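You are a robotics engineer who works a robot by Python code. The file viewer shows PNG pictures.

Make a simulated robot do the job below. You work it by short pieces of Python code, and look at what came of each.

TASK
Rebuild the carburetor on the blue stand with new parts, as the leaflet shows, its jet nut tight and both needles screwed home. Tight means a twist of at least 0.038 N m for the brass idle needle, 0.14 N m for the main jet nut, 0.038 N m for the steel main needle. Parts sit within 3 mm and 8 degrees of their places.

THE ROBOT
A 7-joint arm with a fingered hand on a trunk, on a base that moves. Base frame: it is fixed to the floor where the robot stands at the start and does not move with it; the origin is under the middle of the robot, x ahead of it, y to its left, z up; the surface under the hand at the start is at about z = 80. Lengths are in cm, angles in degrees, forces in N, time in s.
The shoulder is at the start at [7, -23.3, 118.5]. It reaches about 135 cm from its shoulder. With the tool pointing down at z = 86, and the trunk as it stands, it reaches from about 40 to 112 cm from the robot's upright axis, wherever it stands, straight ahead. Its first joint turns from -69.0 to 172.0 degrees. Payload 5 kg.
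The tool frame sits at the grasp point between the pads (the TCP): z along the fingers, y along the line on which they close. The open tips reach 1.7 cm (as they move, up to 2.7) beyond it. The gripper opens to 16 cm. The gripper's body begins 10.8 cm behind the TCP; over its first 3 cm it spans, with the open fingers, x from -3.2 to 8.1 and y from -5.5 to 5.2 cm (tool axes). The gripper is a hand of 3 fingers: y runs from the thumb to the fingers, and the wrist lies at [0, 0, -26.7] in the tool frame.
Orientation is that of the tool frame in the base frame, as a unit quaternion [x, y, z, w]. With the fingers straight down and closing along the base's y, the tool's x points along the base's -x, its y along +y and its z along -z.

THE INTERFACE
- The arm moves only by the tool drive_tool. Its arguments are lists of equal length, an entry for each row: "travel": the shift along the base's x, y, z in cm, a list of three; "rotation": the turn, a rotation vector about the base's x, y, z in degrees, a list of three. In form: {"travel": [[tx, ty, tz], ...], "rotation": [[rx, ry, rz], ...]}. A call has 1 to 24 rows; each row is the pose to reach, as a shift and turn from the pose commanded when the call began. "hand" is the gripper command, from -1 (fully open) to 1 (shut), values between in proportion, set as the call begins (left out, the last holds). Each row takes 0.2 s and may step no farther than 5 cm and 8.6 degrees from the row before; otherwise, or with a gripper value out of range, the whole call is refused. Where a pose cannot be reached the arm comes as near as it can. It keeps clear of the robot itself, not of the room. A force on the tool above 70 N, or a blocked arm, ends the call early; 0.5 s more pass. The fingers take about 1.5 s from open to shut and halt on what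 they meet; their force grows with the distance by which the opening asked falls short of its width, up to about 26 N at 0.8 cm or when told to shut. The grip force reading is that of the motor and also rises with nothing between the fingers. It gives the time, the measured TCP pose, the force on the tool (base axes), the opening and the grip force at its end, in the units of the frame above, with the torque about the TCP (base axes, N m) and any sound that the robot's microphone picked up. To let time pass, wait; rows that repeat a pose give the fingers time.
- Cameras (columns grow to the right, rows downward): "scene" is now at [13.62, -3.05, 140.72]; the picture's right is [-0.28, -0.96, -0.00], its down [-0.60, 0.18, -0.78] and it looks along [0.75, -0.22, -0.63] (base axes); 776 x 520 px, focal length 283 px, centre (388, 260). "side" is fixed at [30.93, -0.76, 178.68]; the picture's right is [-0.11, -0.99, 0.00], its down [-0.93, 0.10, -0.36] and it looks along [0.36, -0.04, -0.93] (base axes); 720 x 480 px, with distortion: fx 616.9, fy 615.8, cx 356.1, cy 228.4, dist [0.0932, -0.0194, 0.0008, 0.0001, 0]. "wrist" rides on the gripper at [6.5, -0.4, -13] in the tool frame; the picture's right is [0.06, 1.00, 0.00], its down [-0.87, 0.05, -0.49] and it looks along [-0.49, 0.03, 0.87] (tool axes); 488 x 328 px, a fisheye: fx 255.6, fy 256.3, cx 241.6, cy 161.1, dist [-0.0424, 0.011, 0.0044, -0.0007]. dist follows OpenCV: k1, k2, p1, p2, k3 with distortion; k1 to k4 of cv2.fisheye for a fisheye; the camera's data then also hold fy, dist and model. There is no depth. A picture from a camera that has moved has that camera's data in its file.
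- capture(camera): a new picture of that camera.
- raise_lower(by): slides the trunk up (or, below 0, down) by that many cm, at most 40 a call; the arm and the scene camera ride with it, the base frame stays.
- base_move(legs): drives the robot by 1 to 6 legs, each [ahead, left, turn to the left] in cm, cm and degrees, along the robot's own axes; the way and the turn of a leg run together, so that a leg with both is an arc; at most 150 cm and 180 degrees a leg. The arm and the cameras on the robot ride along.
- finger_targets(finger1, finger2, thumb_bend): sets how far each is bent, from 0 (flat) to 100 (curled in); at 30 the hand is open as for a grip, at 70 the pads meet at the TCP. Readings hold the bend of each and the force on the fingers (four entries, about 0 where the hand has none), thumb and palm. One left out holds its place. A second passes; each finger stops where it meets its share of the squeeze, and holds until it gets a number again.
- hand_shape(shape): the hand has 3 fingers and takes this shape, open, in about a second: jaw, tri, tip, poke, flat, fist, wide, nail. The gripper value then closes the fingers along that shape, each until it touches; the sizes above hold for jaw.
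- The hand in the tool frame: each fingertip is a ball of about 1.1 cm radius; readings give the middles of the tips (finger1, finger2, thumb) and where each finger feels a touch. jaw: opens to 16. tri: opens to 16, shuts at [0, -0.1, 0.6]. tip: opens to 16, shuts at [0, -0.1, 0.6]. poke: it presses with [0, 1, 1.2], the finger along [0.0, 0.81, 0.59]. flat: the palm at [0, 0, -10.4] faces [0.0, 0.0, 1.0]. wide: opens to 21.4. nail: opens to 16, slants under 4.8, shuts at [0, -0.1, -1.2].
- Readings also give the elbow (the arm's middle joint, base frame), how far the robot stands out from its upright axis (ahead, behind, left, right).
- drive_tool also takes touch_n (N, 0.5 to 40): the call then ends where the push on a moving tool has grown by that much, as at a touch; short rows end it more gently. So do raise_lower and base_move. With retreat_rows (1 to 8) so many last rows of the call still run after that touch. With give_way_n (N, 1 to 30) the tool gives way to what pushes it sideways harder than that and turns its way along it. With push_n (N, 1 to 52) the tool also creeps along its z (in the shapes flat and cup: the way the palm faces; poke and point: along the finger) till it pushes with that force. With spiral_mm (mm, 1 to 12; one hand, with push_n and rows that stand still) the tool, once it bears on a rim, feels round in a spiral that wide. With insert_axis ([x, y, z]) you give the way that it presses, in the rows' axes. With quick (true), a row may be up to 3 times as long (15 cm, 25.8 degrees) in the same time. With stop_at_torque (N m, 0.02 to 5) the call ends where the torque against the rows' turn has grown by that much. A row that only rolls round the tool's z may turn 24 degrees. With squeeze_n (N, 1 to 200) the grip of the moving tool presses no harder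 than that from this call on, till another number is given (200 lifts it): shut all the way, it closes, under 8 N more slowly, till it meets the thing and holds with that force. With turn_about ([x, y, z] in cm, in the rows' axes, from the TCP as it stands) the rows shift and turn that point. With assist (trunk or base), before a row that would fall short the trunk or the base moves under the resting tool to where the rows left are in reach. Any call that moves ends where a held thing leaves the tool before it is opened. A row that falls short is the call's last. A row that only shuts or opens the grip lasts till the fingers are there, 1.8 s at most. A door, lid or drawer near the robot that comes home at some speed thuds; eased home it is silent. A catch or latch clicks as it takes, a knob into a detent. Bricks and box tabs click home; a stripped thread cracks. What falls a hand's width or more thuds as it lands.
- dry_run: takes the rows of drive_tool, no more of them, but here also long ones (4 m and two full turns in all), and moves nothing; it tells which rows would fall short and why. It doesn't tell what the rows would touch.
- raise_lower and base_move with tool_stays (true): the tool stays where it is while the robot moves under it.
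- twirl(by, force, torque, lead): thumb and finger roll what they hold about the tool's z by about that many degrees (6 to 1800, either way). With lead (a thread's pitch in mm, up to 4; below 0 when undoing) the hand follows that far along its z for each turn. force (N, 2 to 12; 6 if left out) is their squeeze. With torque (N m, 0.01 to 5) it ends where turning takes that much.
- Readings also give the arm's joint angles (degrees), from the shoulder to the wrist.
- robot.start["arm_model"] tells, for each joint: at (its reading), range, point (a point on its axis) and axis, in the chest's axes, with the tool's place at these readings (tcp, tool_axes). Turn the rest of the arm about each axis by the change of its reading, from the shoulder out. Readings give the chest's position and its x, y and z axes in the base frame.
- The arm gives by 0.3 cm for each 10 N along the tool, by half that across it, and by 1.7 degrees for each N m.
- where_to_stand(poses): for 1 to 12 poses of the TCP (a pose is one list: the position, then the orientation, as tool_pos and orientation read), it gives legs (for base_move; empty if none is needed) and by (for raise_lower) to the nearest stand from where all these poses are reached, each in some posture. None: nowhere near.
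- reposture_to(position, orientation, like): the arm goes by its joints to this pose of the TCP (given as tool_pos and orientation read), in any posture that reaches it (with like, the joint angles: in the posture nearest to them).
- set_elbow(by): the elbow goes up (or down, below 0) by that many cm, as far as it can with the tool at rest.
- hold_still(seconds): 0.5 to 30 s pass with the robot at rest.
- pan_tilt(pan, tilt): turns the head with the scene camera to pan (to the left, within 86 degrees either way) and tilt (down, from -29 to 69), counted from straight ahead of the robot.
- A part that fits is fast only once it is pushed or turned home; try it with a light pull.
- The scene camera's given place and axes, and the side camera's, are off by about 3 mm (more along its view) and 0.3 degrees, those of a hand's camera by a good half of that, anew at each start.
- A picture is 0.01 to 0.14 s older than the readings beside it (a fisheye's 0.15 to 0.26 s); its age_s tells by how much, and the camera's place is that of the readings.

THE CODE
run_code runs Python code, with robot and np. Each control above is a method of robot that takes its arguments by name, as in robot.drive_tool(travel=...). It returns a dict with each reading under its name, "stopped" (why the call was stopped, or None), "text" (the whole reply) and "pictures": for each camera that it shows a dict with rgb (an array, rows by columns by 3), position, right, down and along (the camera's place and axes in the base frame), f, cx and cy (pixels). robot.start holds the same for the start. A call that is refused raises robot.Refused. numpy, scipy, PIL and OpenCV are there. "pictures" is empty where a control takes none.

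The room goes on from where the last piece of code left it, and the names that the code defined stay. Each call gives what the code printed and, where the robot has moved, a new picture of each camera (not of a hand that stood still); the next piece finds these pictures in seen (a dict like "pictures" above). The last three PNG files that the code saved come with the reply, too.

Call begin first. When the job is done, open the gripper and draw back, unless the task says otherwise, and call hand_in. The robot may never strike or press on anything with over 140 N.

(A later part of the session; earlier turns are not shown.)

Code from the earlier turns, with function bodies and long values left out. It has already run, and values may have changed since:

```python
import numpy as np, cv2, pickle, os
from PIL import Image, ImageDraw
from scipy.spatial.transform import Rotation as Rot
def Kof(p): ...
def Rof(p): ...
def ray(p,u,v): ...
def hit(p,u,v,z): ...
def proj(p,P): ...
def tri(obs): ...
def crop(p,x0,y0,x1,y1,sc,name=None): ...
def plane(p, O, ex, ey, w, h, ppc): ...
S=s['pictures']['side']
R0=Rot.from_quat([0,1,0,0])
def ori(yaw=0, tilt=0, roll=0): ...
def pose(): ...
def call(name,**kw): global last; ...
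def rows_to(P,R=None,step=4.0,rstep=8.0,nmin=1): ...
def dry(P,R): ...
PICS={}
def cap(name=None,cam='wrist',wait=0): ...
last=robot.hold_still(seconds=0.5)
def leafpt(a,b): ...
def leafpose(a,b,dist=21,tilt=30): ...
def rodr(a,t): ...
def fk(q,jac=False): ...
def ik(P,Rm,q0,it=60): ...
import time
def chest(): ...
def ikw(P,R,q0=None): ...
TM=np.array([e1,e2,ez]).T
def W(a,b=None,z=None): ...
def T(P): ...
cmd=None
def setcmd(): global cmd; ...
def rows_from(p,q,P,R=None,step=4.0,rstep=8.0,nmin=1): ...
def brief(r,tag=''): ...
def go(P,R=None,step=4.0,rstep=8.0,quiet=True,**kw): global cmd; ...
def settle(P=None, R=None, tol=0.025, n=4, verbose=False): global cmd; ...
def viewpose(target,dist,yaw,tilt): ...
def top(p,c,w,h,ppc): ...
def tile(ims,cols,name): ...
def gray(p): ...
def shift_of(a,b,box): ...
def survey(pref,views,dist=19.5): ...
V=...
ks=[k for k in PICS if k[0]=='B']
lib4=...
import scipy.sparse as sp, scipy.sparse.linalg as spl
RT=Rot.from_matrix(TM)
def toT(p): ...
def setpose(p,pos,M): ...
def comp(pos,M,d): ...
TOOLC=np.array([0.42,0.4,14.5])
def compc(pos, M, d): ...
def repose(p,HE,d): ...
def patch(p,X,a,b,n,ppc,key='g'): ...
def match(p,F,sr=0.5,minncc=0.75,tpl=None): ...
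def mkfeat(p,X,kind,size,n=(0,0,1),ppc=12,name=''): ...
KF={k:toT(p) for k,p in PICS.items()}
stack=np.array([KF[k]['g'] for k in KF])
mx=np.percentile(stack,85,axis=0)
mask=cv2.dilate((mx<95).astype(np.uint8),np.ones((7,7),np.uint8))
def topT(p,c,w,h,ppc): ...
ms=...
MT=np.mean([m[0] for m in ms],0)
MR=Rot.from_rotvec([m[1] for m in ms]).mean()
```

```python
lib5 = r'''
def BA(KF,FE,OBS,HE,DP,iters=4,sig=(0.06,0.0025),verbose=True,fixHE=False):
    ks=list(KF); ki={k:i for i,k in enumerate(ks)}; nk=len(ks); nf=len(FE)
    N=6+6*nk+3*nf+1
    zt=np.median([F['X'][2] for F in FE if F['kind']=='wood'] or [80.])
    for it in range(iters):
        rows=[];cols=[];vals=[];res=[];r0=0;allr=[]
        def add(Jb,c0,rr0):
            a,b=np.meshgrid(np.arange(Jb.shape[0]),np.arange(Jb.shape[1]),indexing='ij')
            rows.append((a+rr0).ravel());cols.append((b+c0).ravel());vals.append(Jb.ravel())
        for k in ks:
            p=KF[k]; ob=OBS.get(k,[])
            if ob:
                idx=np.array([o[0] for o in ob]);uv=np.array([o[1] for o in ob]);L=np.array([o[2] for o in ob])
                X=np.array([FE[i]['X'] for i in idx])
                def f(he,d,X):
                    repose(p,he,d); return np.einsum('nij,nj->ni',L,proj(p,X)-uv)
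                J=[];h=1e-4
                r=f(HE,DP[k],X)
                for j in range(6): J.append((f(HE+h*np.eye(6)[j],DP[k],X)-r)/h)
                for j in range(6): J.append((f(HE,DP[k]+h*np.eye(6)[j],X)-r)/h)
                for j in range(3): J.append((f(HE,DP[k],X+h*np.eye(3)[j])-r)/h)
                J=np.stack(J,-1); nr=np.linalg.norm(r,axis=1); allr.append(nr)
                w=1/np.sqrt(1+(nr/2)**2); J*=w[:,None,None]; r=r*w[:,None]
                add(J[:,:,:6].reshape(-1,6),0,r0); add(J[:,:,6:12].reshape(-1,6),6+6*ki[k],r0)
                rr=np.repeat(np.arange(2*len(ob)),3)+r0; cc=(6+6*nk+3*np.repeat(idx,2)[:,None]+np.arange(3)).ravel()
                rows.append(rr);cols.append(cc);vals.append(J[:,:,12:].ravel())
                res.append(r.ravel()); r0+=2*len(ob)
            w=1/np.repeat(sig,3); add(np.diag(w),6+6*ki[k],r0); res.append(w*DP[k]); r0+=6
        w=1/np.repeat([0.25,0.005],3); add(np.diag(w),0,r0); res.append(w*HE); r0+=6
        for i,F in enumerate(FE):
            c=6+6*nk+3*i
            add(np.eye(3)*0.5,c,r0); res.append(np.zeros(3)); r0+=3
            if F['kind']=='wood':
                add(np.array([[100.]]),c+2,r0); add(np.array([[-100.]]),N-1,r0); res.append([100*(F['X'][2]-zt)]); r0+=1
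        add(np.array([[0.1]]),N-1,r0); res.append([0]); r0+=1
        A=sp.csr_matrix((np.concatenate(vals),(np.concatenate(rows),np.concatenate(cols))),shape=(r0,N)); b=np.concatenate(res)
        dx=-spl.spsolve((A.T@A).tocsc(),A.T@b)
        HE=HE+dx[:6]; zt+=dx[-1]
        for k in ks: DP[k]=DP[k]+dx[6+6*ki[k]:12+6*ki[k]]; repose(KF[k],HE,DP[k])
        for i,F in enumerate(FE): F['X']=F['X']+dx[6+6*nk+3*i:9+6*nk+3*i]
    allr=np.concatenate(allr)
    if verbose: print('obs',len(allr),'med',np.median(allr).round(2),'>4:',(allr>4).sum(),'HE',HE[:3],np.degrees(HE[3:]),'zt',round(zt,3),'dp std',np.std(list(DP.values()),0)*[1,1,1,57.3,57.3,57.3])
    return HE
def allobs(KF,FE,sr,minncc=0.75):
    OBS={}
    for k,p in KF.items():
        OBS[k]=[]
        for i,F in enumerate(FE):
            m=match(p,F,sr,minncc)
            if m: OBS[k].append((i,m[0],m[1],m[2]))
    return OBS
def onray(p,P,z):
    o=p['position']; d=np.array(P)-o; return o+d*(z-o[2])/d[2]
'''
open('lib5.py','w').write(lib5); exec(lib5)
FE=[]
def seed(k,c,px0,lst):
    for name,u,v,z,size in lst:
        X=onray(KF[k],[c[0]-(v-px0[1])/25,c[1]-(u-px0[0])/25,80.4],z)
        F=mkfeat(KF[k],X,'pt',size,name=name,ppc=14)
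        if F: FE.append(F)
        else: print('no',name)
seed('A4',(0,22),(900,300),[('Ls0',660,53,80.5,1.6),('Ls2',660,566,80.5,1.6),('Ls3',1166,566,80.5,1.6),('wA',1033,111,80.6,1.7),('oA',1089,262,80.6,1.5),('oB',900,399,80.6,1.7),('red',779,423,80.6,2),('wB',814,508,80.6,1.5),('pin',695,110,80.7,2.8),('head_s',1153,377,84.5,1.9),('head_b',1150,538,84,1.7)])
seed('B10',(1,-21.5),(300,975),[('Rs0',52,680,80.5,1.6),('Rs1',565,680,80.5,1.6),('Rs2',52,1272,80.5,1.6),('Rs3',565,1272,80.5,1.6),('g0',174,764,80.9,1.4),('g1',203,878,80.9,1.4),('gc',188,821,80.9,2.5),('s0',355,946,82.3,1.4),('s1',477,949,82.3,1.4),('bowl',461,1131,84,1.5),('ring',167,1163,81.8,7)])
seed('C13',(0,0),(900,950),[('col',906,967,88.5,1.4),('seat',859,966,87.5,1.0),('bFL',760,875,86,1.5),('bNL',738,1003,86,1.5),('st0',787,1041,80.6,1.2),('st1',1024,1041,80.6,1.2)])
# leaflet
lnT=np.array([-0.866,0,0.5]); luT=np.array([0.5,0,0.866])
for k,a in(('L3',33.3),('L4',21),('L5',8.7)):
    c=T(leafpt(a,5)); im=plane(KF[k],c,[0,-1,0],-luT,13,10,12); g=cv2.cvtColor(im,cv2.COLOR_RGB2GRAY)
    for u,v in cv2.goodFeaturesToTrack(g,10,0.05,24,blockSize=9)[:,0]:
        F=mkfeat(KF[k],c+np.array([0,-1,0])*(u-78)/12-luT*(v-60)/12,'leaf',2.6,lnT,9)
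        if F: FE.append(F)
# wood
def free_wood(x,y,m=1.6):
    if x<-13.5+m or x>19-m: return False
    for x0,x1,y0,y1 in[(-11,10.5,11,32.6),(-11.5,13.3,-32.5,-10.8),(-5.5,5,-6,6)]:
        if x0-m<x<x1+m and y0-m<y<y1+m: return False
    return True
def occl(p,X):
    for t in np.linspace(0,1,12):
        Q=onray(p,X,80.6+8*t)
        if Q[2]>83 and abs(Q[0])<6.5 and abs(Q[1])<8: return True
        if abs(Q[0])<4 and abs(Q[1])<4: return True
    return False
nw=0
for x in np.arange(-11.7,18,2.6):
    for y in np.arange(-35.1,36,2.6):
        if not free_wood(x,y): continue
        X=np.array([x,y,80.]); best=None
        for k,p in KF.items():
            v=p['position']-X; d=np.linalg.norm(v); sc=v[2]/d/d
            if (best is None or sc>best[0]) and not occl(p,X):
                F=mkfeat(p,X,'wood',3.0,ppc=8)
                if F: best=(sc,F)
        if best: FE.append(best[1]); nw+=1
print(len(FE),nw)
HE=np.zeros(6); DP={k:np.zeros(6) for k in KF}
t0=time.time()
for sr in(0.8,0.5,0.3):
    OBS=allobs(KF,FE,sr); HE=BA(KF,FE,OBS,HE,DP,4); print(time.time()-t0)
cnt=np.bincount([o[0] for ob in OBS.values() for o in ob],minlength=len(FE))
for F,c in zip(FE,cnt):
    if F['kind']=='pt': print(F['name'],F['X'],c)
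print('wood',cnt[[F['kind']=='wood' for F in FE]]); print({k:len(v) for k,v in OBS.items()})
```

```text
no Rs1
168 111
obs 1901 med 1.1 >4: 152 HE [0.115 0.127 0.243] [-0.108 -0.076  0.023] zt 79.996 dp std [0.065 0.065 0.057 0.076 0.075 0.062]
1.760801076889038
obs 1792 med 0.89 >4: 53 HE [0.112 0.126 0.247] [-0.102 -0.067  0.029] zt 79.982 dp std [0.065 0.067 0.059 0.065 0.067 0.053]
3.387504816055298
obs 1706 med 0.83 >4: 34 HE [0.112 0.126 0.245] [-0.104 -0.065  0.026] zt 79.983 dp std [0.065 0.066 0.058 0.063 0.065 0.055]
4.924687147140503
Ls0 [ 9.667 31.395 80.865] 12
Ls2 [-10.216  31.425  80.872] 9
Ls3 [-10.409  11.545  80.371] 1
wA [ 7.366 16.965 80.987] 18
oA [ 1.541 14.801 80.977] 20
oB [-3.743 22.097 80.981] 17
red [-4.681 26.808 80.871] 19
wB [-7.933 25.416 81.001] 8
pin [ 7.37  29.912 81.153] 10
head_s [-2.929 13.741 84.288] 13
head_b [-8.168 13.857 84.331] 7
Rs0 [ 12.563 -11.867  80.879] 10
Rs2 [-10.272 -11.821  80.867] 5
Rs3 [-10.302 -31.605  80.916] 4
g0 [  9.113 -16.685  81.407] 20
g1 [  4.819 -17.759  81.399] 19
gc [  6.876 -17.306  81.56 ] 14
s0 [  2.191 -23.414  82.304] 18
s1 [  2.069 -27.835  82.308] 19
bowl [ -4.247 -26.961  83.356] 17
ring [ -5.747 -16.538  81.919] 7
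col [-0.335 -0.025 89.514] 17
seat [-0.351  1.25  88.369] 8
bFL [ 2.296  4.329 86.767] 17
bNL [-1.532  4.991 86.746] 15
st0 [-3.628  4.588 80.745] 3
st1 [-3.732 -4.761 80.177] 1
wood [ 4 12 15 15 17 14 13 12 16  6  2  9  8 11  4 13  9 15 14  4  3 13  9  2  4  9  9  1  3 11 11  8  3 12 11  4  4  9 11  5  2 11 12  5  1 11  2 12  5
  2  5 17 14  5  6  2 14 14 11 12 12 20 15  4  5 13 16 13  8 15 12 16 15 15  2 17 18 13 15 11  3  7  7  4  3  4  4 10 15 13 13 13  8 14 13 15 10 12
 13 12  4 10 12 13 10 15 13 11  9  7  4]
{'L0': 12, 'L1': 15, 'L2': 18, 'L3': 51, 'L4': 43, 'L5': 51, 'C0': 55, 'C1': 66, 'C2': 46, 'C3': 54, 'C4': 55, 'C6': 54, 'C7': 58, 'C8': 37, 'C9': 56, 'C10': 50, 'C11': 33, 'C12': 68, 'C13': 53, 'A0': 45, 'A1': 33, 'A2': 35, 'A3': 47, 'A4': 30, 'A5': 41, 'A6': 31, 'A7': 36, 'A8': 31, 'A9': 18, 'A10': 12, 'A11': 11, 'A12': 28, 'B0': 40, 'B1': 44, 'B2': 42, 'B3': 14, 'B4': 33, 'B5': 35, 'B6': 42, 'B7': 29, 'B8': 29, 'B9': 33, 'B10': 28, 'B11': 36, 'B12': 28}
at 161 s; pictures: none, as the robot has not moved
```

```python
lib6 = r'''
def grid(im,c0,c1,ppc,s0=-1,s1=-1,step=1.0,flip=False):
    # ticks; c0: value at the picture's middle along columns (sign s0), c1 along rows (sign s1)
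    im=Image.fromarray(np.asarray(im)).convert('RGB'); d=ImageDraw.Draw(im,'RGBA'); w,h=im.size
    for v in np.arange(np.ceil((c0-w/2/ppc)/step)*step,c0+w/2/ppc,step):
        u=w/2+s0*(v-c0)*ppc; d.line([(u,0),(u,h)],fill=(0,255,255,50)); d.text((u+2,1),f'{v:g}' if step>=1 else f'{v:.1f}',fill=(255,255,0,255))
    for v in np.arange(np.ceil((c1-h/2/ppc)/step)*step,c1+h/2/ppc,step):
        u=h/2+s1*(v-c1)*ppc; d.line([(0,u),(w,u)],fill=(0,255,255,50)); d.text((1,u+1),f'{v:g}' if step>=1 else f'{v:.1f}',fill=(255,255,0,255))
    return np.array(im)
def topT(p,c,w,h,ppc): return plane(p,c,[0,-1,0],[-1,0,0],w,h,ppc)
def circ(c,r,n=(0,0,1),N=48):
    n=np.array(n,float); n/=np.linalg.norm(n); a=np.cross(n,[0,1,0] if abs(n[1])<0.9 else [1,0,0]); a/=np.linalg.norm(a); b=np.cross(n,a)
    t=np.linspace(0,2*np.pi,N+1); return np.array(c)+r*(np.cos(t)[:,None]*a+np.sin(t)[:,None]*b)
def overlay(im,p,Oc,ex,ey,ppc,curves,dots=True):
    im=np.ascontiguousarray(im); h,w=im.shape[:2]; ex=np.array(ex,float);ey=np.array(ey,float);n=np.cross(ex,ey);o=p['position']
    cols=[(255,0,0),(0,255,0),(255,0,255),(0,128,255),(255,160,0),(0,255,255)]
    for k,cv in enumerate(curves or []):
        cv=np.atleast_2d(cv); d=cv-o; Q=o+d*(((Oc-o)@n)/(d@n))[:,None]-Oc
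        uv=np.stack([Q@ex*ppc+w/2,Q@ey*ppc+h/2],1)
        if len(cv)==1: cv2.drawMarker(im,tuple(int(round(t)) for t in uv[0]),cols[k%6],cv2.MARKER_CROSS,9,1)
        elif len(cv)>12 and dots:
            for t in uv[::2]: cv2.circle(im,(int(t[0]*16),int(t[1]*16)),14,cols[k%6],-1,cv2.LINE_AA,4)
        else: cv2.polylines(im,[(uv*16).astype(np.int32)],False,cols[k%6],1,cv2.LINE_AA,4)
    return im
def enh(im,g): return im if g==1 else (255*(im/255.)**g).astype(np.uint8)
def vtop(p,c,w,h=None,ppc=60,curves=None,step=1.0,g=1):
    c=np.array(c,float); im=enh(topT(p,c,w,h or w,ppc),g); im=overlay(im,p,c,[0,-1,0],[-1,0,0],ppc,curves)
    return grid(im,c[1],c[0],ppc,step=step) if step else im
def vside(p,c,w,h=None,ppc=60,curves=None,step=1.0,ex=None,g=1):
    c=np.array(c,float); v=c-p['position']; c0=0;s0=1
    if ex is None: ex=np.array([v[1],-v[0],0]); ex/=np.linalg.norm(ex)
    else:
        ex=np.array(ex,float); i=np.abs(ex).argmax(); c0=c[i]; s0=np.sign(ex[i])
    im=enh(plane(p,c,ex,[0,0,-1],w,h or w,ppc),g); im=overlay(im,p,c,ex,[0,0,-1],ppc,curves)
    return grid(im,c0,c[2],ppc,s0,-1,step) if step else im
def vview(p,c,w,h=None,ppc=60,curves=None,g=1):
    c=np.array(c,float); v=c-p['position']; v/=np.linalg.norm(v)
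    ex=-p['right']+v*(v@p['right']); ex/=np.linalg.norm(ex); ey=np.cross(v,ex)
    im=enh(plane(p,c,ex,ey,w,h or w,ppc),g); return overlay(im,p,c,ex,ey,ppc,curves)
def refresh(KF,FE,OBS,minobs=4):
    out=[]
    for i,F in enumerate(FE):
        ks=[k for k,ob in OBS.items() if any(o[0]==i for o in ob)]
        if len(ks)<minobs: continue
        def sc(k):
            v=KF[k]['position']-F['X']; d=np.linalg.norm(v); return v@F['n']/d/d
        ks=sorted(ks,key=sc,reverse=True)[:5]
        ts=[]
        for k in ks:
            t,ok=patch(KF[k],F['X'],F['a'],F['b'],F['n_']+3,F['ppc']); t=cv2.GaussianBlur(t,(0,0),0.7)[3:-3,3:-3]; ts.append((t-t.mean())/t.std())
        G=dict(F); G['tpl']=np.mean(ts,0).astype(np.float32); out.append(G)
    return out
'''
open('lib6.py','w').write(lib6); exec(lib6)
for nm,X in(('Ls1',(9.68,11.6,80.87)),('Ls3',(-10.22,11.6,80.87)),('Rs1',(12.55,-31.65,80.87)),('st0',(-3.6,4.5,80.9)),('st1',(-3.6,-4.55,80.9)),('st2',(3.0,4.5,80.9)),('st3',(3.0,-4.55,80.9))):
    k={'Ls1':'A12','Ls3':'A0','Rs1':'B4','st0':'C1','st1':'C1','st2':'C11','st3':'C11'}[nm]
    F=mkfeat(KF[k],X,'pt',1.3 if nm[0]=='s' else 1.6,ppc=14,name=nm)
    FE=[f for f in FE if f['name']!=nm]+([F] if F else [])
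for sr in(0.5,0.3):
    OBS=allobs(KF,FE,sr); HE=BA(KF,FE,OBS,HE,DP,3)
FE=refresh(KF,FE,OBS)
for sr in(0.3,0.25):
    OBS=allobs(KF,FE,sr); HE=BA(KF,FE,OBS,HE,DP,3)
print([(F['name'],F['X'].round(2).tolist()) for F in FE if F['kind']=='pt'])
tile([vtop(KF['C13'],(-0.3,0,87),13,13,60),vtop(KF['C12'],(-0.3,0,87),13,13,60),vside(KF['C2'],(-0.3,0,86),13,11,60,ex=(0,-1,0)),vside(KF['C8'],(-0.3,0,86),13,11,60,ex=(1,0,0))],2,'a.png')
```

```text
obs 1811 med 0.88 >4: 59 HE [0.112 0.127 0.245] [-0.101 -0.065  0.028] zt 79.984 dp std [0.064 0.066 0.059 0.064 0.067 0.054]
obs 1730 med 0.83 >4: 34 HE [0.111 0.126 0.245] [-0.103 -0.064  0.026] zt 79.982 dp std [0.065 0.066 0.059 0.062 0.066 0.054]
obs 1771 med 0.89 >4: 37 HE [0.11  0.129 0.246] [-0.097 -0.058  0.033] zt 79.982 dp std [0.065 0.067 0.06  0.067 0.068 0.055]
obs 1668 med 0.81 >4: 17 HE [0.109 0.128 0.247] [-0.095 -0.056  0.032] zt 79.979 dp std [0.065 0.067 0.06  0.067 0.066 0.055]
[('Ls0', [9.67, 31.39, 80.86]), ('Ls2', [-10.21, 31.42, 80.87]), ('wA', [7.36, 16.96, 80.99]), ('oA', [1.55, 14.81, 80.97]), ('oB', [-3.74, 22.09, 80.98]), ('red', [-4.69, 26.82, 80.87]), ('wB', [-7.93, 25.42, 81.0]), ('pin', [7.39, 29.91, 81.15]), ('head_s', [-2.93, 13.75, 84.3]), ('head_b', [-8.16, 13.86, 84.33]), ('Rs0', [12.54, -11.88, 80.88]), ('Rs2', [-10.27, -11.82, 80.86]), ('Rs3', [-10.31, -31.6, 80.92]), ('g0', [9.11, -16.68, 81.4]), ('g1', [4.81, -17.76, 81.4]), ('gc', [6.84, -17.31, 81.57]), ('s0', [2.19, -23.41, 82.3]), ('s1', [2.06, -27.83, 82.3]), ('bowl', [-4.25, -26.96, 83.35]), ('ring', [-5.75, -16.54, 81.92]), ('col', [-0.33, -0.02, 89.51]), ('seat', [-0.35, 1.25, 88.37]), ('bFL', [2.3, 4.34, 86.76]), ('bNL', [-1.53, 5.0, 86.74]), ('st0', [-3.53, 4.56, 80.75]), ('st1', [-3.54, -4.57, 80.76])]
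at 161 s; pictures: a.png
```

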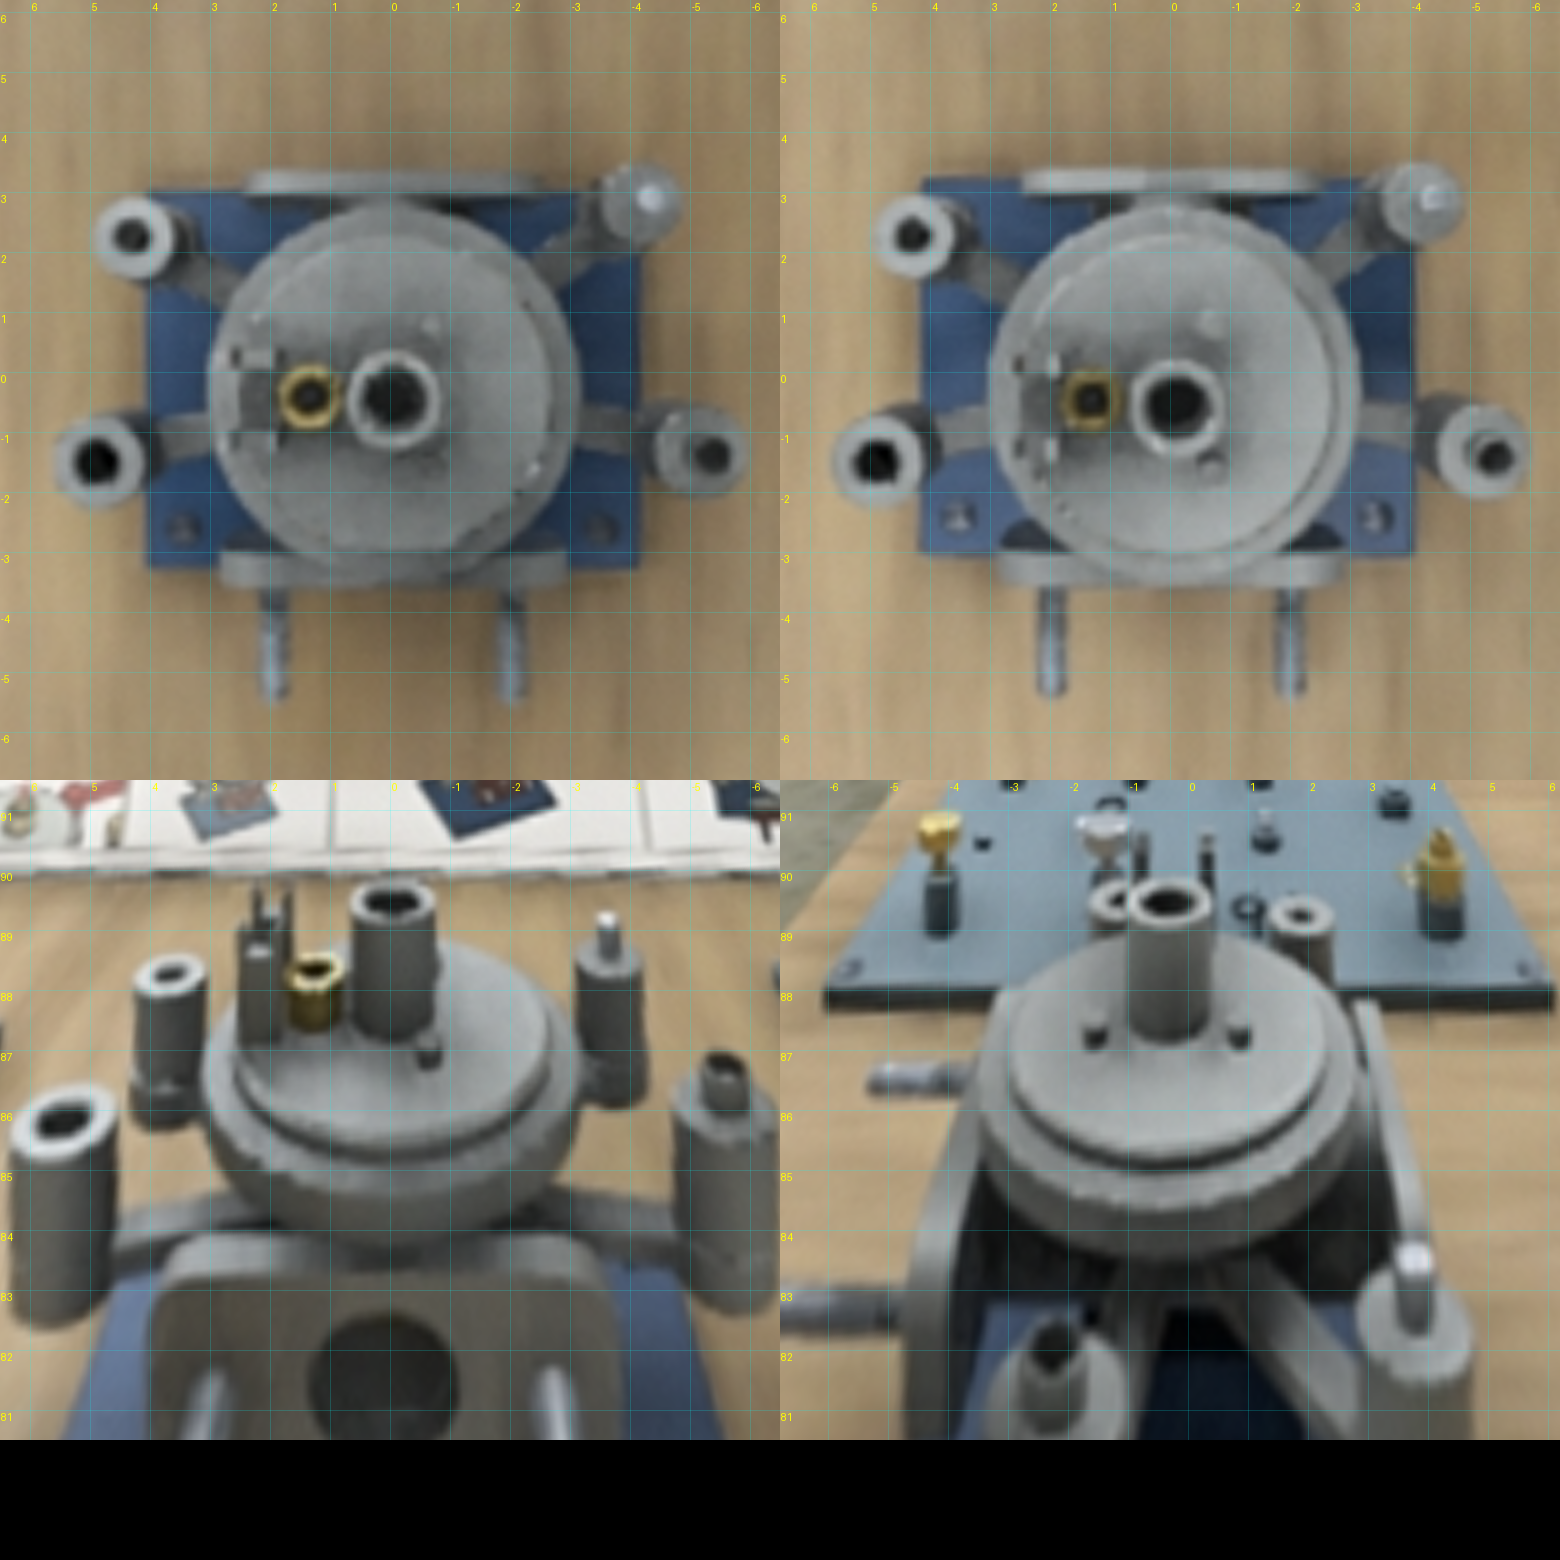

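```python
lib7 = r'''
def handmask(p):
    rgb=cv2.GaussianBlur(p['rgb'],(0,0),1).astype(int); mx=rgb.max(2); mn=rgb.min(2)
    m=((mx<75)&(mx-mn<16)).astype(np.uint8)
    m=cv2.morphologyEx(m,cv2.MORPH_OPEN,np.ones((5,5),np.uint8))
    n,lab=cv2.connectedComponents(m); keep=set(np.unique(lab[-3:,:]))-{0}
    m=np.isin(lab,list(keep)).astype(np.uint8)
    return cv2.dilate(m,np.ones((7,7),np.uint8))
def cam2tool(pos,M):
    Rm=M@Rot.from_rotvec(HE[3:]).as_matrix().T; a=pos-Rm@HE[:3]
    Rt=Rot.from_matrix(Rm)*MR.inv(); return a-Rt.apply(MT),Rt
def tool2cam(P,R): return comp(P+R.apply(MT),(R*MR).as_matrix(),HE)
def loc(p,srs=(0.45,0.25),verbose=False):
    q=toT(p); q['mask']=handmask(q)
    a,M=q['raw']; tp,tr=q['tool']
    M2=Rot.from_matrix([M,(tr*MR).as_matrix()]).mean()
    t1=a-Rot.from_matrix(M).apply(MR.inv().apply(MT))
    q['raw']=((t1+tp)/2+M2.apply(MR.inv().apply(MT)),M2.as_matrix())
    d=np.zeros(6); repose(q,HE,d); wp=1/np.repeat([0.06,0.0016],3); H=np.diag(wp**2); ob=[]
    for sr in srs:
        ob=[(F,)+m for F in FE if not F.get('off') for m in [match(q,F,sr)] if m]
        if len(ob)<2: break
        X=np.array([o[0]['X'] for o in ob]);uv=np.array([o[1] for o in ob]);L=np.array([o[2] for o in ob])
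        def f(d):
            repose(q,HE,d); return np.einsum('nij,nj->ni',L,proj(q,X)-uv)
        for it in range(6):
            r=f(d); J=np.stack([(f(d+1e-4*np.eye(6)[j])-r)/1e-4 for j in range(6)],-1)
            nr=np.linalg.norm(r,axis=1); w=1/np.sqrt(1+(nr/(2 if it>1 else 5))**2)/1.2
            A=np.vstack([(J*w[:,None,None]).reshape(-1,6),np.diag(wp)]); b=np.r_[(r*w[:,None]).ravel(),wp*d]
            H=A.T@A; d=d-np.linalg.solve(H,A.T@b)
        repose(q,HE,d)
    q['true']=cam2tool(q['position'],Rof(q)); q['sd']=np.sqrt(np.diag(np.linalg.inv(H)))[:3]; q['nf']=len(ob); q['d']=d
    q['tips']=np.array(last['fingertips']); q['gap']=last['finger_gap']
    if verbose: print('loc',q['true'][0],'ypr',ypr(q['true'][1]),'n',len(ob),'sd',q['sd'],'d',d[:3])
    return q
def oriT(yaw=0,tilt=0,roll=0): return RT.inv()*ori(yaw,tilt,roll)
def ypr(R):
    a=(R*R0.inv()).as_euler('ZYX',degrees=True); return np.array([a[0],-a[1],a[2]]).round(2)
def cmdT(): return T(cmd[0]),RT.inv()*cmd[1]
def readT():
    p,q=pose(); return T(p),RT.inv()*q
def goT(P,R=None,**kw): return go(W(np.array(P,float)),cmd[1] if R is None else RT*R,**kw)
SH={}
def shot(name=None,verbose=True,wait=0.5):
    q=loc(cap(wait=wait),verbose=verbose)
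    if name: SH[name]=q
    return q
def viewT(target,dist,yaw,tilt):
    P,R=viewpose(W(np.array(target,float)),dist,yaw,tilt); return T(P),RT.inv()*R
def reach(P,R):
    q,e,m=ikw(W(np.array(P,float)),RT*R,last['joint angles']); return q.round(0),e<0.01,round(m,1)
'''
open('lib7.py','w').write(lib7); exec(lib7)
setcmd()
goT((0,-8,98),oriT(0,0))
for i,(tg,d,y,t) in enumerate([((-3,0,85),19.5,0,30),((-4,0,85),19.5,0,48),((-0.3,1.5,89),17,0,45),((-0.3,1.5,88.5),17,0,-10),((-0.3,1.5,88.5),17,-60,10),((-3,0,86),18.5,45,35)]):
    P,R=viewT(tg,d,y,t); print(P,reach(P,R))
    goT(P+[0,0,3],R); goT(P,R); q=shot(f'D{i}'); print('  vs cmd',q['true'][0]-P)
goT(P+[0,0,8],R); goT((-3,0,98),oriT(0,0))
tile([vside(SH['D1'],(-3.9,0,85),9,7,80,ex=(0,-1,0)),vside(SH['D2'],(-0.3,1,88.5),9,7,80,ex=(0,-1,0)),vtop(SH['D3'],(-0.3,1,89),9,7,80),vview(SH['D4'],(-0.3,1,88.5),9,7,80)],2,'a.png')
```

```text
[-7.628 -0.185 86.906] (array([ 54.,  61., -88., 128., -52., -56.,  45.]), np.True_, np.float64(16.0))
loc [-7.633 -0.439 86.961] ypr [ 0.01 29.93 -0.32] n 43 sd [0.011 0.01  0.015] d [-0.026  0.049  0.035]
  vs cmd [-0.005 -0.254  0.054]
[-8.991 -0.185 85.383] (array([ 28.,  63., -87., 128.,  37., -60., -34.]), np.True_, np.float64(15.7))
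loc [-9.007 -0.47  85.36 ] ypr [ 0.32 48.07 -0.27] n 17 sd [0.017 0.024 0.033] d [-0.073 -0.03   0.026]
  vs cmd [-0.017 -0.285 -0.023]
[-2.86   1.39  88.972] (array([ 40.,  62., -83., 127.,  -3., -65.,  -1.]), np.True_, np.float64(16.6))
loc [-2.867  1.139 89.002] ypr [ 0.02 45.2  -0.24] n 38 sd [0.016 0.01  0.014] d [-0.025 -0.007 -0.089]
  vs cmd [-0.008 -0.251  0.03 ]
[-1.791  1.39  90.581] (array([  89.,   42., -114.,  103.,  -71.,    2.,   60.]), np.True_, np.float64(13.1))
loc [-1.699  1.344 90.652] ypr [ 0.3  -9.84 -0.07] n 53 sd [0.006 0.006 0.009] d [ 0.025  0.094 -0.025]
  vs cmd [ 0.092 -0.046  0.071]
[-1.452  3.275 89.945] (array([  86.,   39., -114.,  111.,  -73.,  -19.,  132.]), np.True_, np.float64(11.2))
loc [-1.334  3.293 89.846] ypr [-59.85   9.97  -0.02] n 53 sd [0.009 0.007 0.011] d [ 0.01  -0.013 -0.022]
  vs cmd [ 0.118  0.018 -0.099]
[-5.631 -2.851 87.064] (array([ 52.,  73., -88., 119., -26., -19., -19.]), np.True_, np.float64(24.6))
loc [-5.635 -2.965 87.026] ypr [44.87 35.   -0.31] n 27 sd [0.022 0.015 0.018] d [-0.049 -0.015 -0.035]
  vs cmd [-0.003 -0.115 -0.038]
at 185 s; pictures: scene, wrist, side, a.png
```

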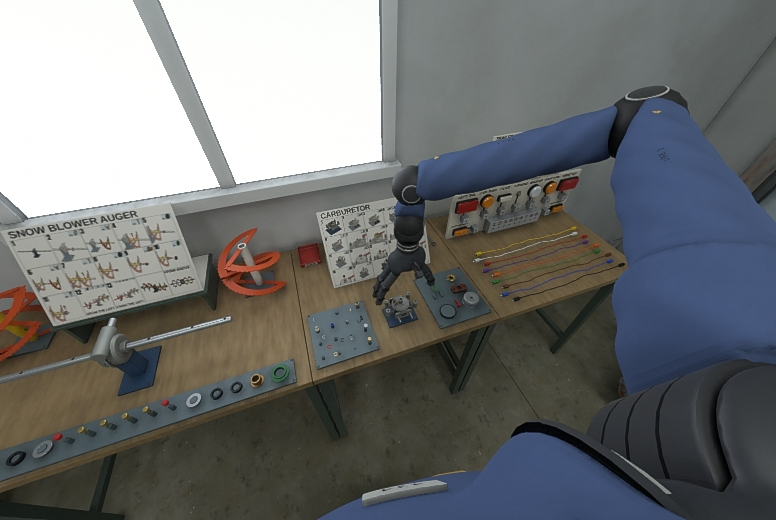

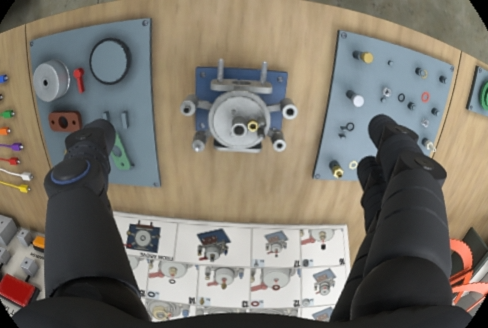

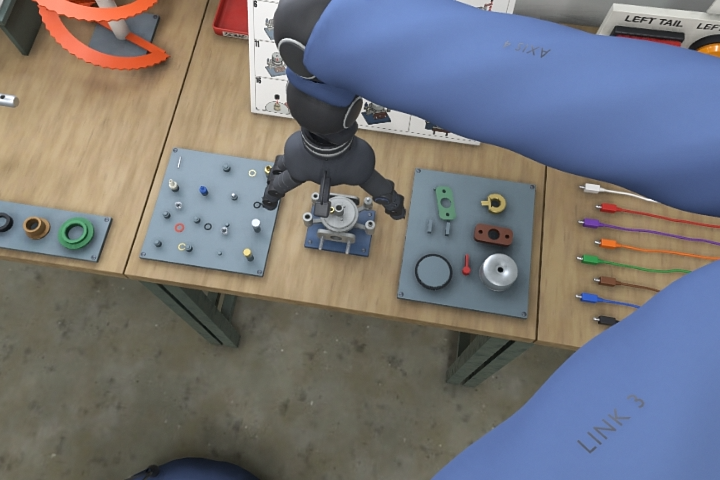

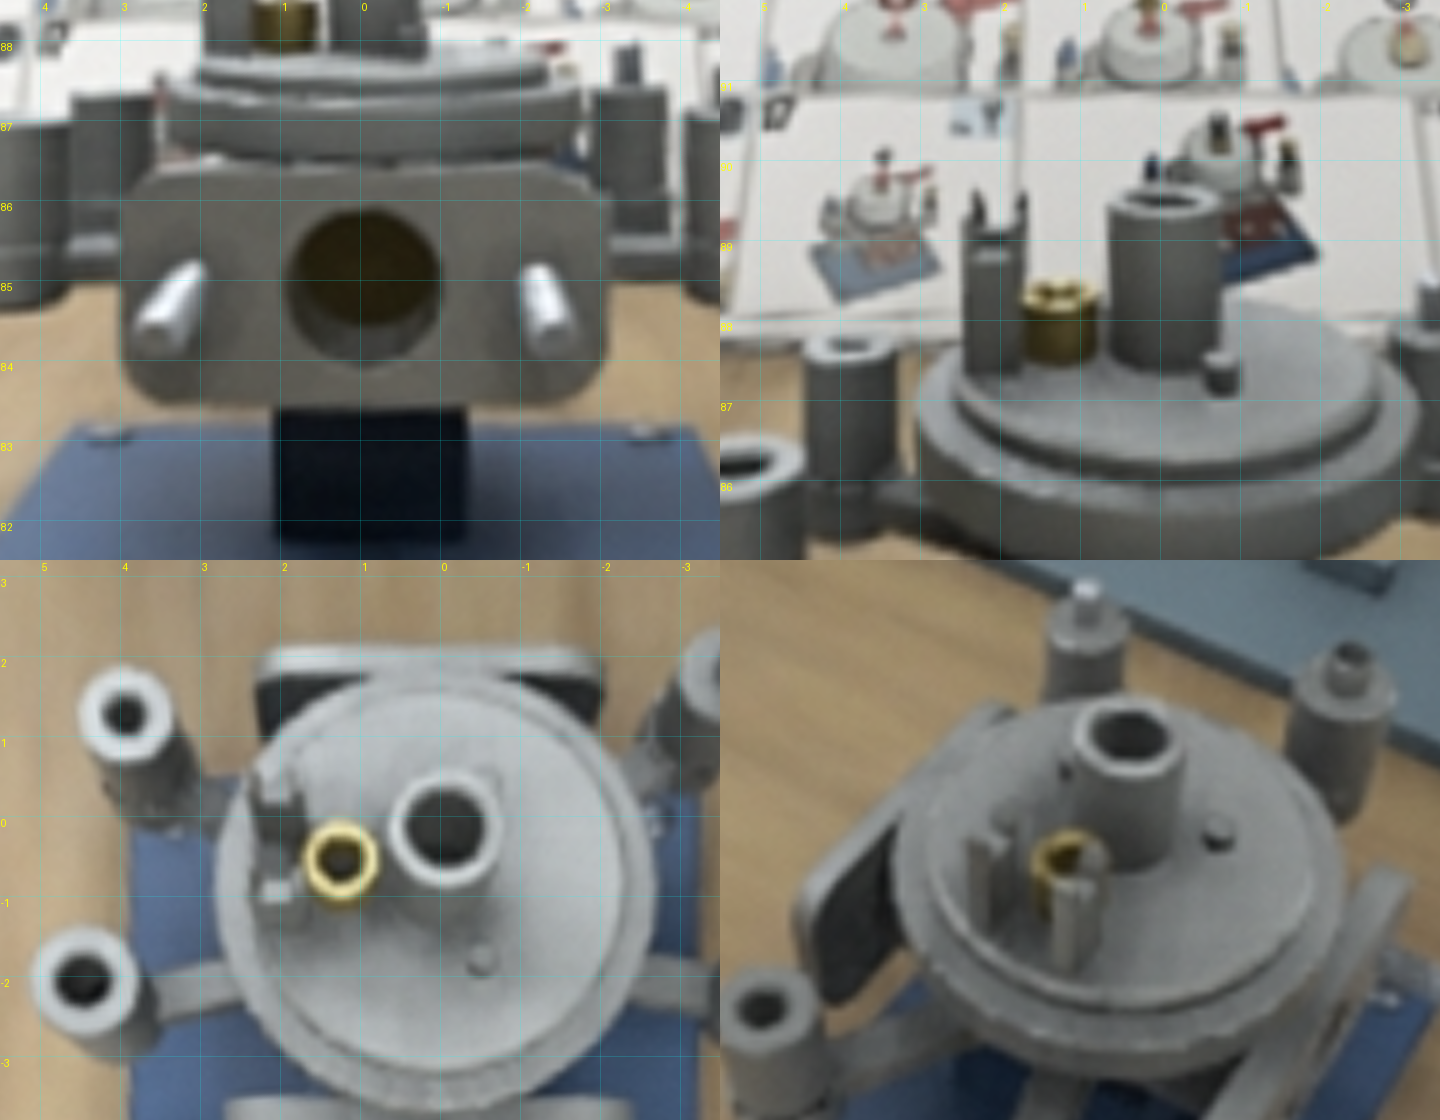

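```python
lib8 = r'''
from scipy.ndimage import map_coordinates, gaussian_filter1d
from scipy.optimize import least_squares
def chan(p,key):
    if key not in p:
        a=p['rgb'].astype(np.float32); R_,G_,B_=a[...,0],a[...,1],a[...,2]
        p[key]={'yel':(R_+G_)/2-B_,'red':R_-(G_+B_)/2,'grn':G_-(R_+B_)/2,'blu':B_-(R_+G_)/2,'R':R_,'B':B_}[key]
    return p[key]
def edges(p,P,N,pol,sr,key='g',thr=4,usemask=True):
    # P points, N outward directions (3D); pol +1: brighter outward. gives image points, normals, strength, index
    uv=proj(p,P); d=proj(p,P+0.02*N)-uv
    tg=np.gradient(uv,axis=0); n=np.stack([tg[:,1],-tg[:,0]],1); n/=np.linalg.norm(n,axis=1)[:,None]+1e-9
    n*=np.sign((n*d).sum(1))[:,None]
    s=np.arange(-sr-1,sr+1.01,0.25); Q=uv[:,None]+s[None,:,None]*n[:,None]
    I=map_coordinates(chan(p,key),[Q[...,1],Q[...,0]],order=3,mode='nearest')
    G=gaussian_filter1d(I,2,axis=1,order=1)*4; G=np.abs(G) if pol==0 else G*pol
    G=G[:,3:-3]; s=s[3:-3]; j=(G*np.exp(-0.5*(s/(1.5*sr))**2)).argmax(1); i=np.arange(len(j)); jj=np.clip(j,1,len(s)-2)
    a,b,c=G[i,jj-1],G[i,jj],G[i,jj+1]; off=np.clip(0.5*(a-c)/(a-2*b+c-1e-9),-1,1)
    ok=(j==jj)&(b>thr)&(uv[:,0]>3)&(uv[:,0]<p['g'].shape[1]-4)&(uv[:,1]>3)&(uv[:,1]<p['g'].shape[0]-4)
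    if usemask and p.get('mask') is not None: ok&=p['mask'][np.clip(uv[:,1].astype(int),0,327),np.clip(uv[:,0].astype(int),0,487)]==0
    return (uv+(s[jj]+0.25*off)[:,None]*n)[ok],n[ok],b[ok],i[ok]
def fitmodel(views,model,x0,sig,srs=(2.5,1.5,1.2),verbose=True,usemask=True,thr=4):
    # model(x,p) -> list of (P,N,pol,key)
    x=np.array(x0,float); x0=x.copy(); sig=np.array(sig,float)
    for sr in srs:
        E=[[edges(p,P,N,pol,sr,key,thr,usemask) for P,N,pol,key in model(x,p)] for p in views]
        def f(x):
            out=[]
            for p,Ep in zip(views,E):
                for (P,N,pol,key),(uv,n,b,i) in zip(model(x,p),Ep):
                    if len(i): out.append(((proj(p,P[i])-uv)*n).sum(1)*np.minimum(1,b/12))
            return np.concatenate(out+[0.3*(x-x0)/sig])
        r=least_squares(f,x,loss='cauchy',f_scale=0.35,x_scale=np.minimum(sig,1)); x=r.x
    if verbose: print('  fit',x,'n',len(r.fun)-len(x),'med',np.median(np.abs(r.fun)).round(2))
    return x
def cmodel(c,r,n=(0,0,1),pol=1,key='g',N=40):
    P=circ(c,r,n,N)[:-1]; return (P,(P-np.array(c))/r,pol,key)
def vis(views,c,n=(0,0,1),cmin=0.5,dmax=30):
    out=[]
    for p in views:
        v=p['position']-np.array(c); d=np.linalg.norm(v)
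        if v@np.array(n)/d>cmin and d<dmax and -v@p['along']/d>0.7: out.append(p)
    return out
def fitcirc(views,c,r,pol,n=(0,0,1),key='g',cmin=0.5,dmax=30,sig=(.3,.3,.3,.3),**kw):
    V=vis(views,c,n,cmin,dmax)
    return fitmodel(V,lambda x,p:[cmodel(x[:3],x[3],n,pol,key)],list(c)+[r],sig,**kw)
'''
open('lib8.py','w').write(lib8); exec(lib8)
CV=[KF[k] for k in KF if k[0]=='C']+[SH[k] for k in SH]
G={}
for nm,c,r,pol,key in[('col_in',(-.33,-.02,89.5),.48,1,'g'),('col_out',(-.33,-.02,89.5),.7,-1,'g'),('seat_in',(-.35,1.27,88.37),.28,1,'g'),('seat_out',(-.35,1.27,88.37),.47,-1,'yel'),
   ('FL_in',(2.3,4.34,86.75),.3,1,'g'),('FL_out',(2.3,4.34,86.75),.68,-1,'B'),('NL_in',(-1.53,5,86.75),.37,1,'g'),('NL_out',(-1.53,5,86.75),.75,-1,'B'),
   ('NR_in',(-1.35,-5.15,87.5),.27,1,'g'),('NR_out',(-1.35,-5.15,86.75),.75,-1,'B'),('FR_out',(2.85,-4.2,87),.68,-1,'B'),('FR_pin',(2.85,-4.2,87.8),.2,-1,'B'),('plate',(-.33,-.02,87.5),2.6,-1,'g'),('rim',(-.33,-.02,87.1),3.1,-1,'B')]:
    print(nm,end=''); G[nm]=fitcirc(CV,c,r,pol,key=key)
print('bore',end=''); G['bore']=fitcirc(CV,(-3.85,0,85),.97,1,n=(-1,0,0),cmin=0.3)
cur=[circ(x[:3],x[3]) for k,x in G.items() if k!='bore']+[circ(G['bore'][:3],G['bore'][3],(1,0,0))]
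tile([vview(p,(-.3,0,87),14,9,55,cur) for p in(KF['C1'],KF['C2'],KF['C8'],KF['C11'])],2,'a.png')
```

```text
col_in  fit [-0.323 -0.039 89.508  0.474] n 520 med 0.22
col_out  fit [-0.33  -0.041 89.528  0.705] n 500 med 0.18
seat_in  fit [-0.329  1.249 88.359  0.287] n 530 med 0.19
seat_out  fit [-0.333  1.25  88.335  0.515] n 470 med 0.17
FL_in  fit [ 2.291  4.36  86.732  0.294] n 510 med 0.15
FL_out  fit [ 2.277  4.339 86.764  0.672] n 512 med 0.18
NL_in  fit [-1.524  4.96  86.731  0.38 ] n 560 med 0.16
NL_out  fit [-1.516  4.947 86.76   0.773] n 560 med 0.19
NR_in  fit [-1.343 -5.254 87.501  0.271] n 600 med 0.22
NR_out  fit [-1.336 -5.239 86.85   0.786] n 535 med 0.26
FR_out  fit [ 2.862 -4.239 86.741  0.674] n 527 med 0.21
FR_pin  fit [ 2.873 -4.231 87.485  0.192] n 560 med 0.25
plate  fit [-0.327 -0.03  87.404  2.564] n 460 med 0.22
rim  fit [-0.326 -0.048 87.154  3.087] n 564 med 0.25
bore  fit [-3.746 -0.039 84.902  0.981] n 240 med 0.16
at 185 s; pictures: a.png
```

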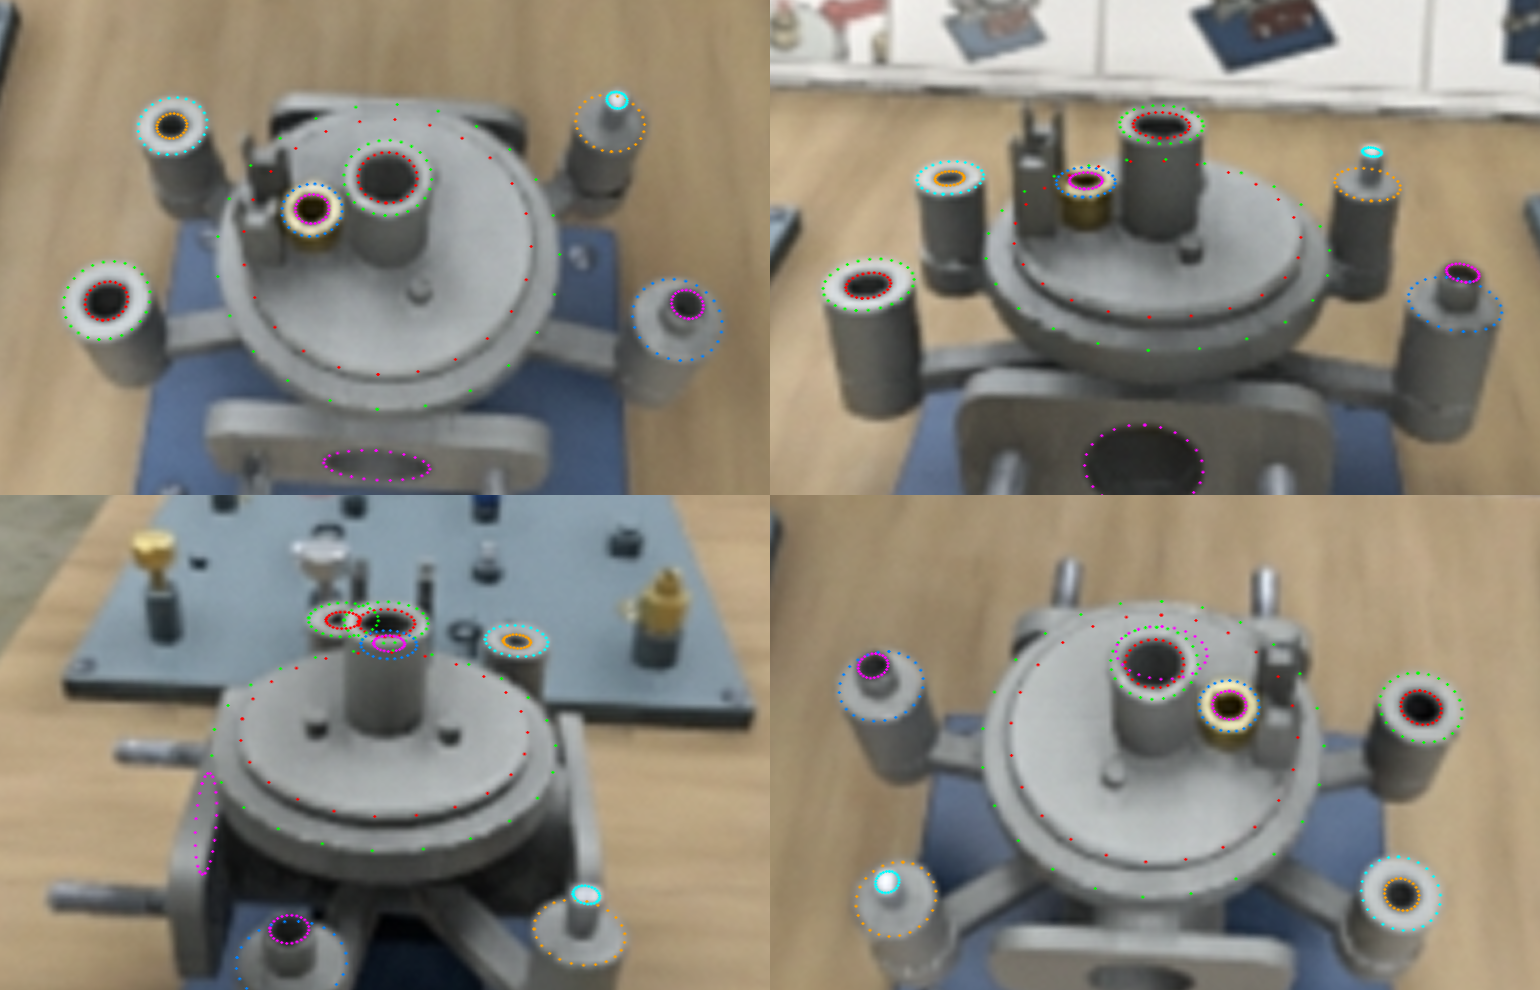

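```python
def hand(v,n=2,**kw):
    r=call('drive_tool',travel=[[0,0,0]]*n,rotation=[[0,0,0]]*n,hand=float(v),**kw); return r
goT((-8,-3,100),oriT(90,0))
ims=[];HT={}
for sh in('tip','nail'):
    r=call('hand_shape',shape=sh); print(sh,r['finger_gap'],r['fingertips'],r['bend'])
    for v in(0,0.3,0.5,0.7,0.8,0.9,1):
        r=hand(v); r=call('hold_still',seconds=0.5); print(' ',v,r['finger_gap'],r['fingertips'],r['bend'],r['gripper_force'],r['finger forces'])
        if v in(0.3,0.7,1):
            ims.append(crop(cap(),122,60,362,300,2))
            HT[sh,v]=cap(cam='side')
tile(ims,3,'a.png')
uv=proj(HT['nail',1],W(-8,-3,106)).astype(int)
tile([crop(p,uv[0]-90,uv[1]-110,uv[0]+90,uv[1]+70,2.6) for p in HT.values()],3,'b.png')
```

```text
tip 16.01 [[1.43, 8.87, 0.58], [-1.56, 9.02, 0.64], [0.03, -9.29, 0.46]] [30.0, 30.0, 30.0]
  0 8.03 [[1.41, 5.0, 0.58], [-1.52, 5.01, 0.63], [-0.02, -5.18, 0.44]] [50.0, 50.0, 50.0] 0.1 [0.0, 0.0, 0.1, 0.1, 0.0, 0.0]
  0.3 5.6 [[1.49, 3.87, 0.58], [-1.48, 3.78, 0.61], [-0.03, -4.04, 0.54]] [56.0, 56.0, 56.0] 0.0 [0.0, 0.0, 0.0, 0.0, 0.1, 0.0]
  0.5 3.97 [[1.51, 3.15, 0.75], [-1.52, 3.21, 0.73], [0.0, -3.23, 0.49]] [60.0, 60.0, 60.0] 0.0 [0.0, 0.0, 0.1, 0.1, 0.0, 0.0]
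  0.7 2.32 [[1.51, 2.25, 0.63], [-1.52, 2.2, 0.59], [-0.02, -2.34, 0.58]] [64.0, 64.0, 64.0] 0.1 [0.1, 0.1, 0.1, 0.1, 0.0, 0.0]
  0.8 1.65 [[1.47, 1.79, 0.65], [-1.46, 1.71, 0.58], [-0.01, -2.01, 0.48]] [66.0, 66.0, 66.0] 0.1 [0.1, 0.1, 0.1, 0.0, 0.0, 0.0]
  0.9 0.84 [[1.46, 1.47, 0.73], [-1.5, 1.51, 0.74], [0.09, -1.58, 0.4]] [68.0, 68.0, 68.0] 0.0 [0.0, 0.1, 0.0, 0.0, 0.1, 0.0]
  1 0.01 [[1.46, 0.5, 0.43], [-1.5, 0.56, 0.35], [0.0, -0.33, 0.16]] [72.0, 72.0, 73.0] 26.4 [0.0, 0.0, 0.1, 0.1, 0.1, 0.0]
nail 15.93 [[1.49, 8.1, 1.05], [-1.49, 8.18, 1.05], [-0.05, -8.34, 0.75]] [34.0, 34.0, 33.0]
  0 7.91 [[1.44, 5.0, 0.61], [-1.44, 5.05, 0.55], [0.01, -5.19, 0.47]] [50.0, 50.0, 50.0] 0.0 [0.0, 0.0, 0.0, 0.0, 0.0, 0.0]
  0.3 5.57 [[1.53, 3.95, -0.59], [-1.5, 3.89, -0.55], [0.0, -4.0, -0.71]] [58.0, 58.0, 42.0] 0.1 [0.1, 0.1, 0.1, 0.0, 0.0, 0.1]
  0.5 3.98 [[1.35, 2.94, -1.23], [-1.46, 2.97, -1.25], [-0.07, -3.19, -1.31]] [65.0, 65.0, 50.0] 0.1 [0.0, 0.0, 0.0, 0.0, 0.0, 0.0]
  0.7 2.3 [[1.5, 2.2, -1.19], [-1.47, 2.24, -1.22], [-0.03, -2.41, -1.31]] [70.0, 70.0, 55.0] 0.0 [0.0, 0.1, 0.0, 0.0, 0.0, 0.0]
  0.8 1.6 [[1.48, 1.85, -1.18], [-1.46, 1.93, -1.12], [0.08, -1.97, -1.32]] [71.0, 71.0, 57.0] 0.1 [0.1, 0.0, 0.0, 0.1, 0.0, 0.0]
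  0.9 0.83 [[1.44, 1.45, -1.14], [-1.55, 1.48, -1.14], [0.03, -1.58, -1.34]] [73.0, 73.0, 59.0] 0.1 [0.0, 0.1, 0.0, 0.1, 0.0, 0.1]
  1 0.01 [[1.57, 0.36, -1.4], [-1.44, 0.45, -1.42], [0.0, -0.46, -1.52]] [77.0, 77.0, 86.0] 26.2 [0.0, 0.0, 0.1, 0.0, 0.0, 0.1]
at 217 s; pictures: scene, wrist, side, a.png, b.png
```

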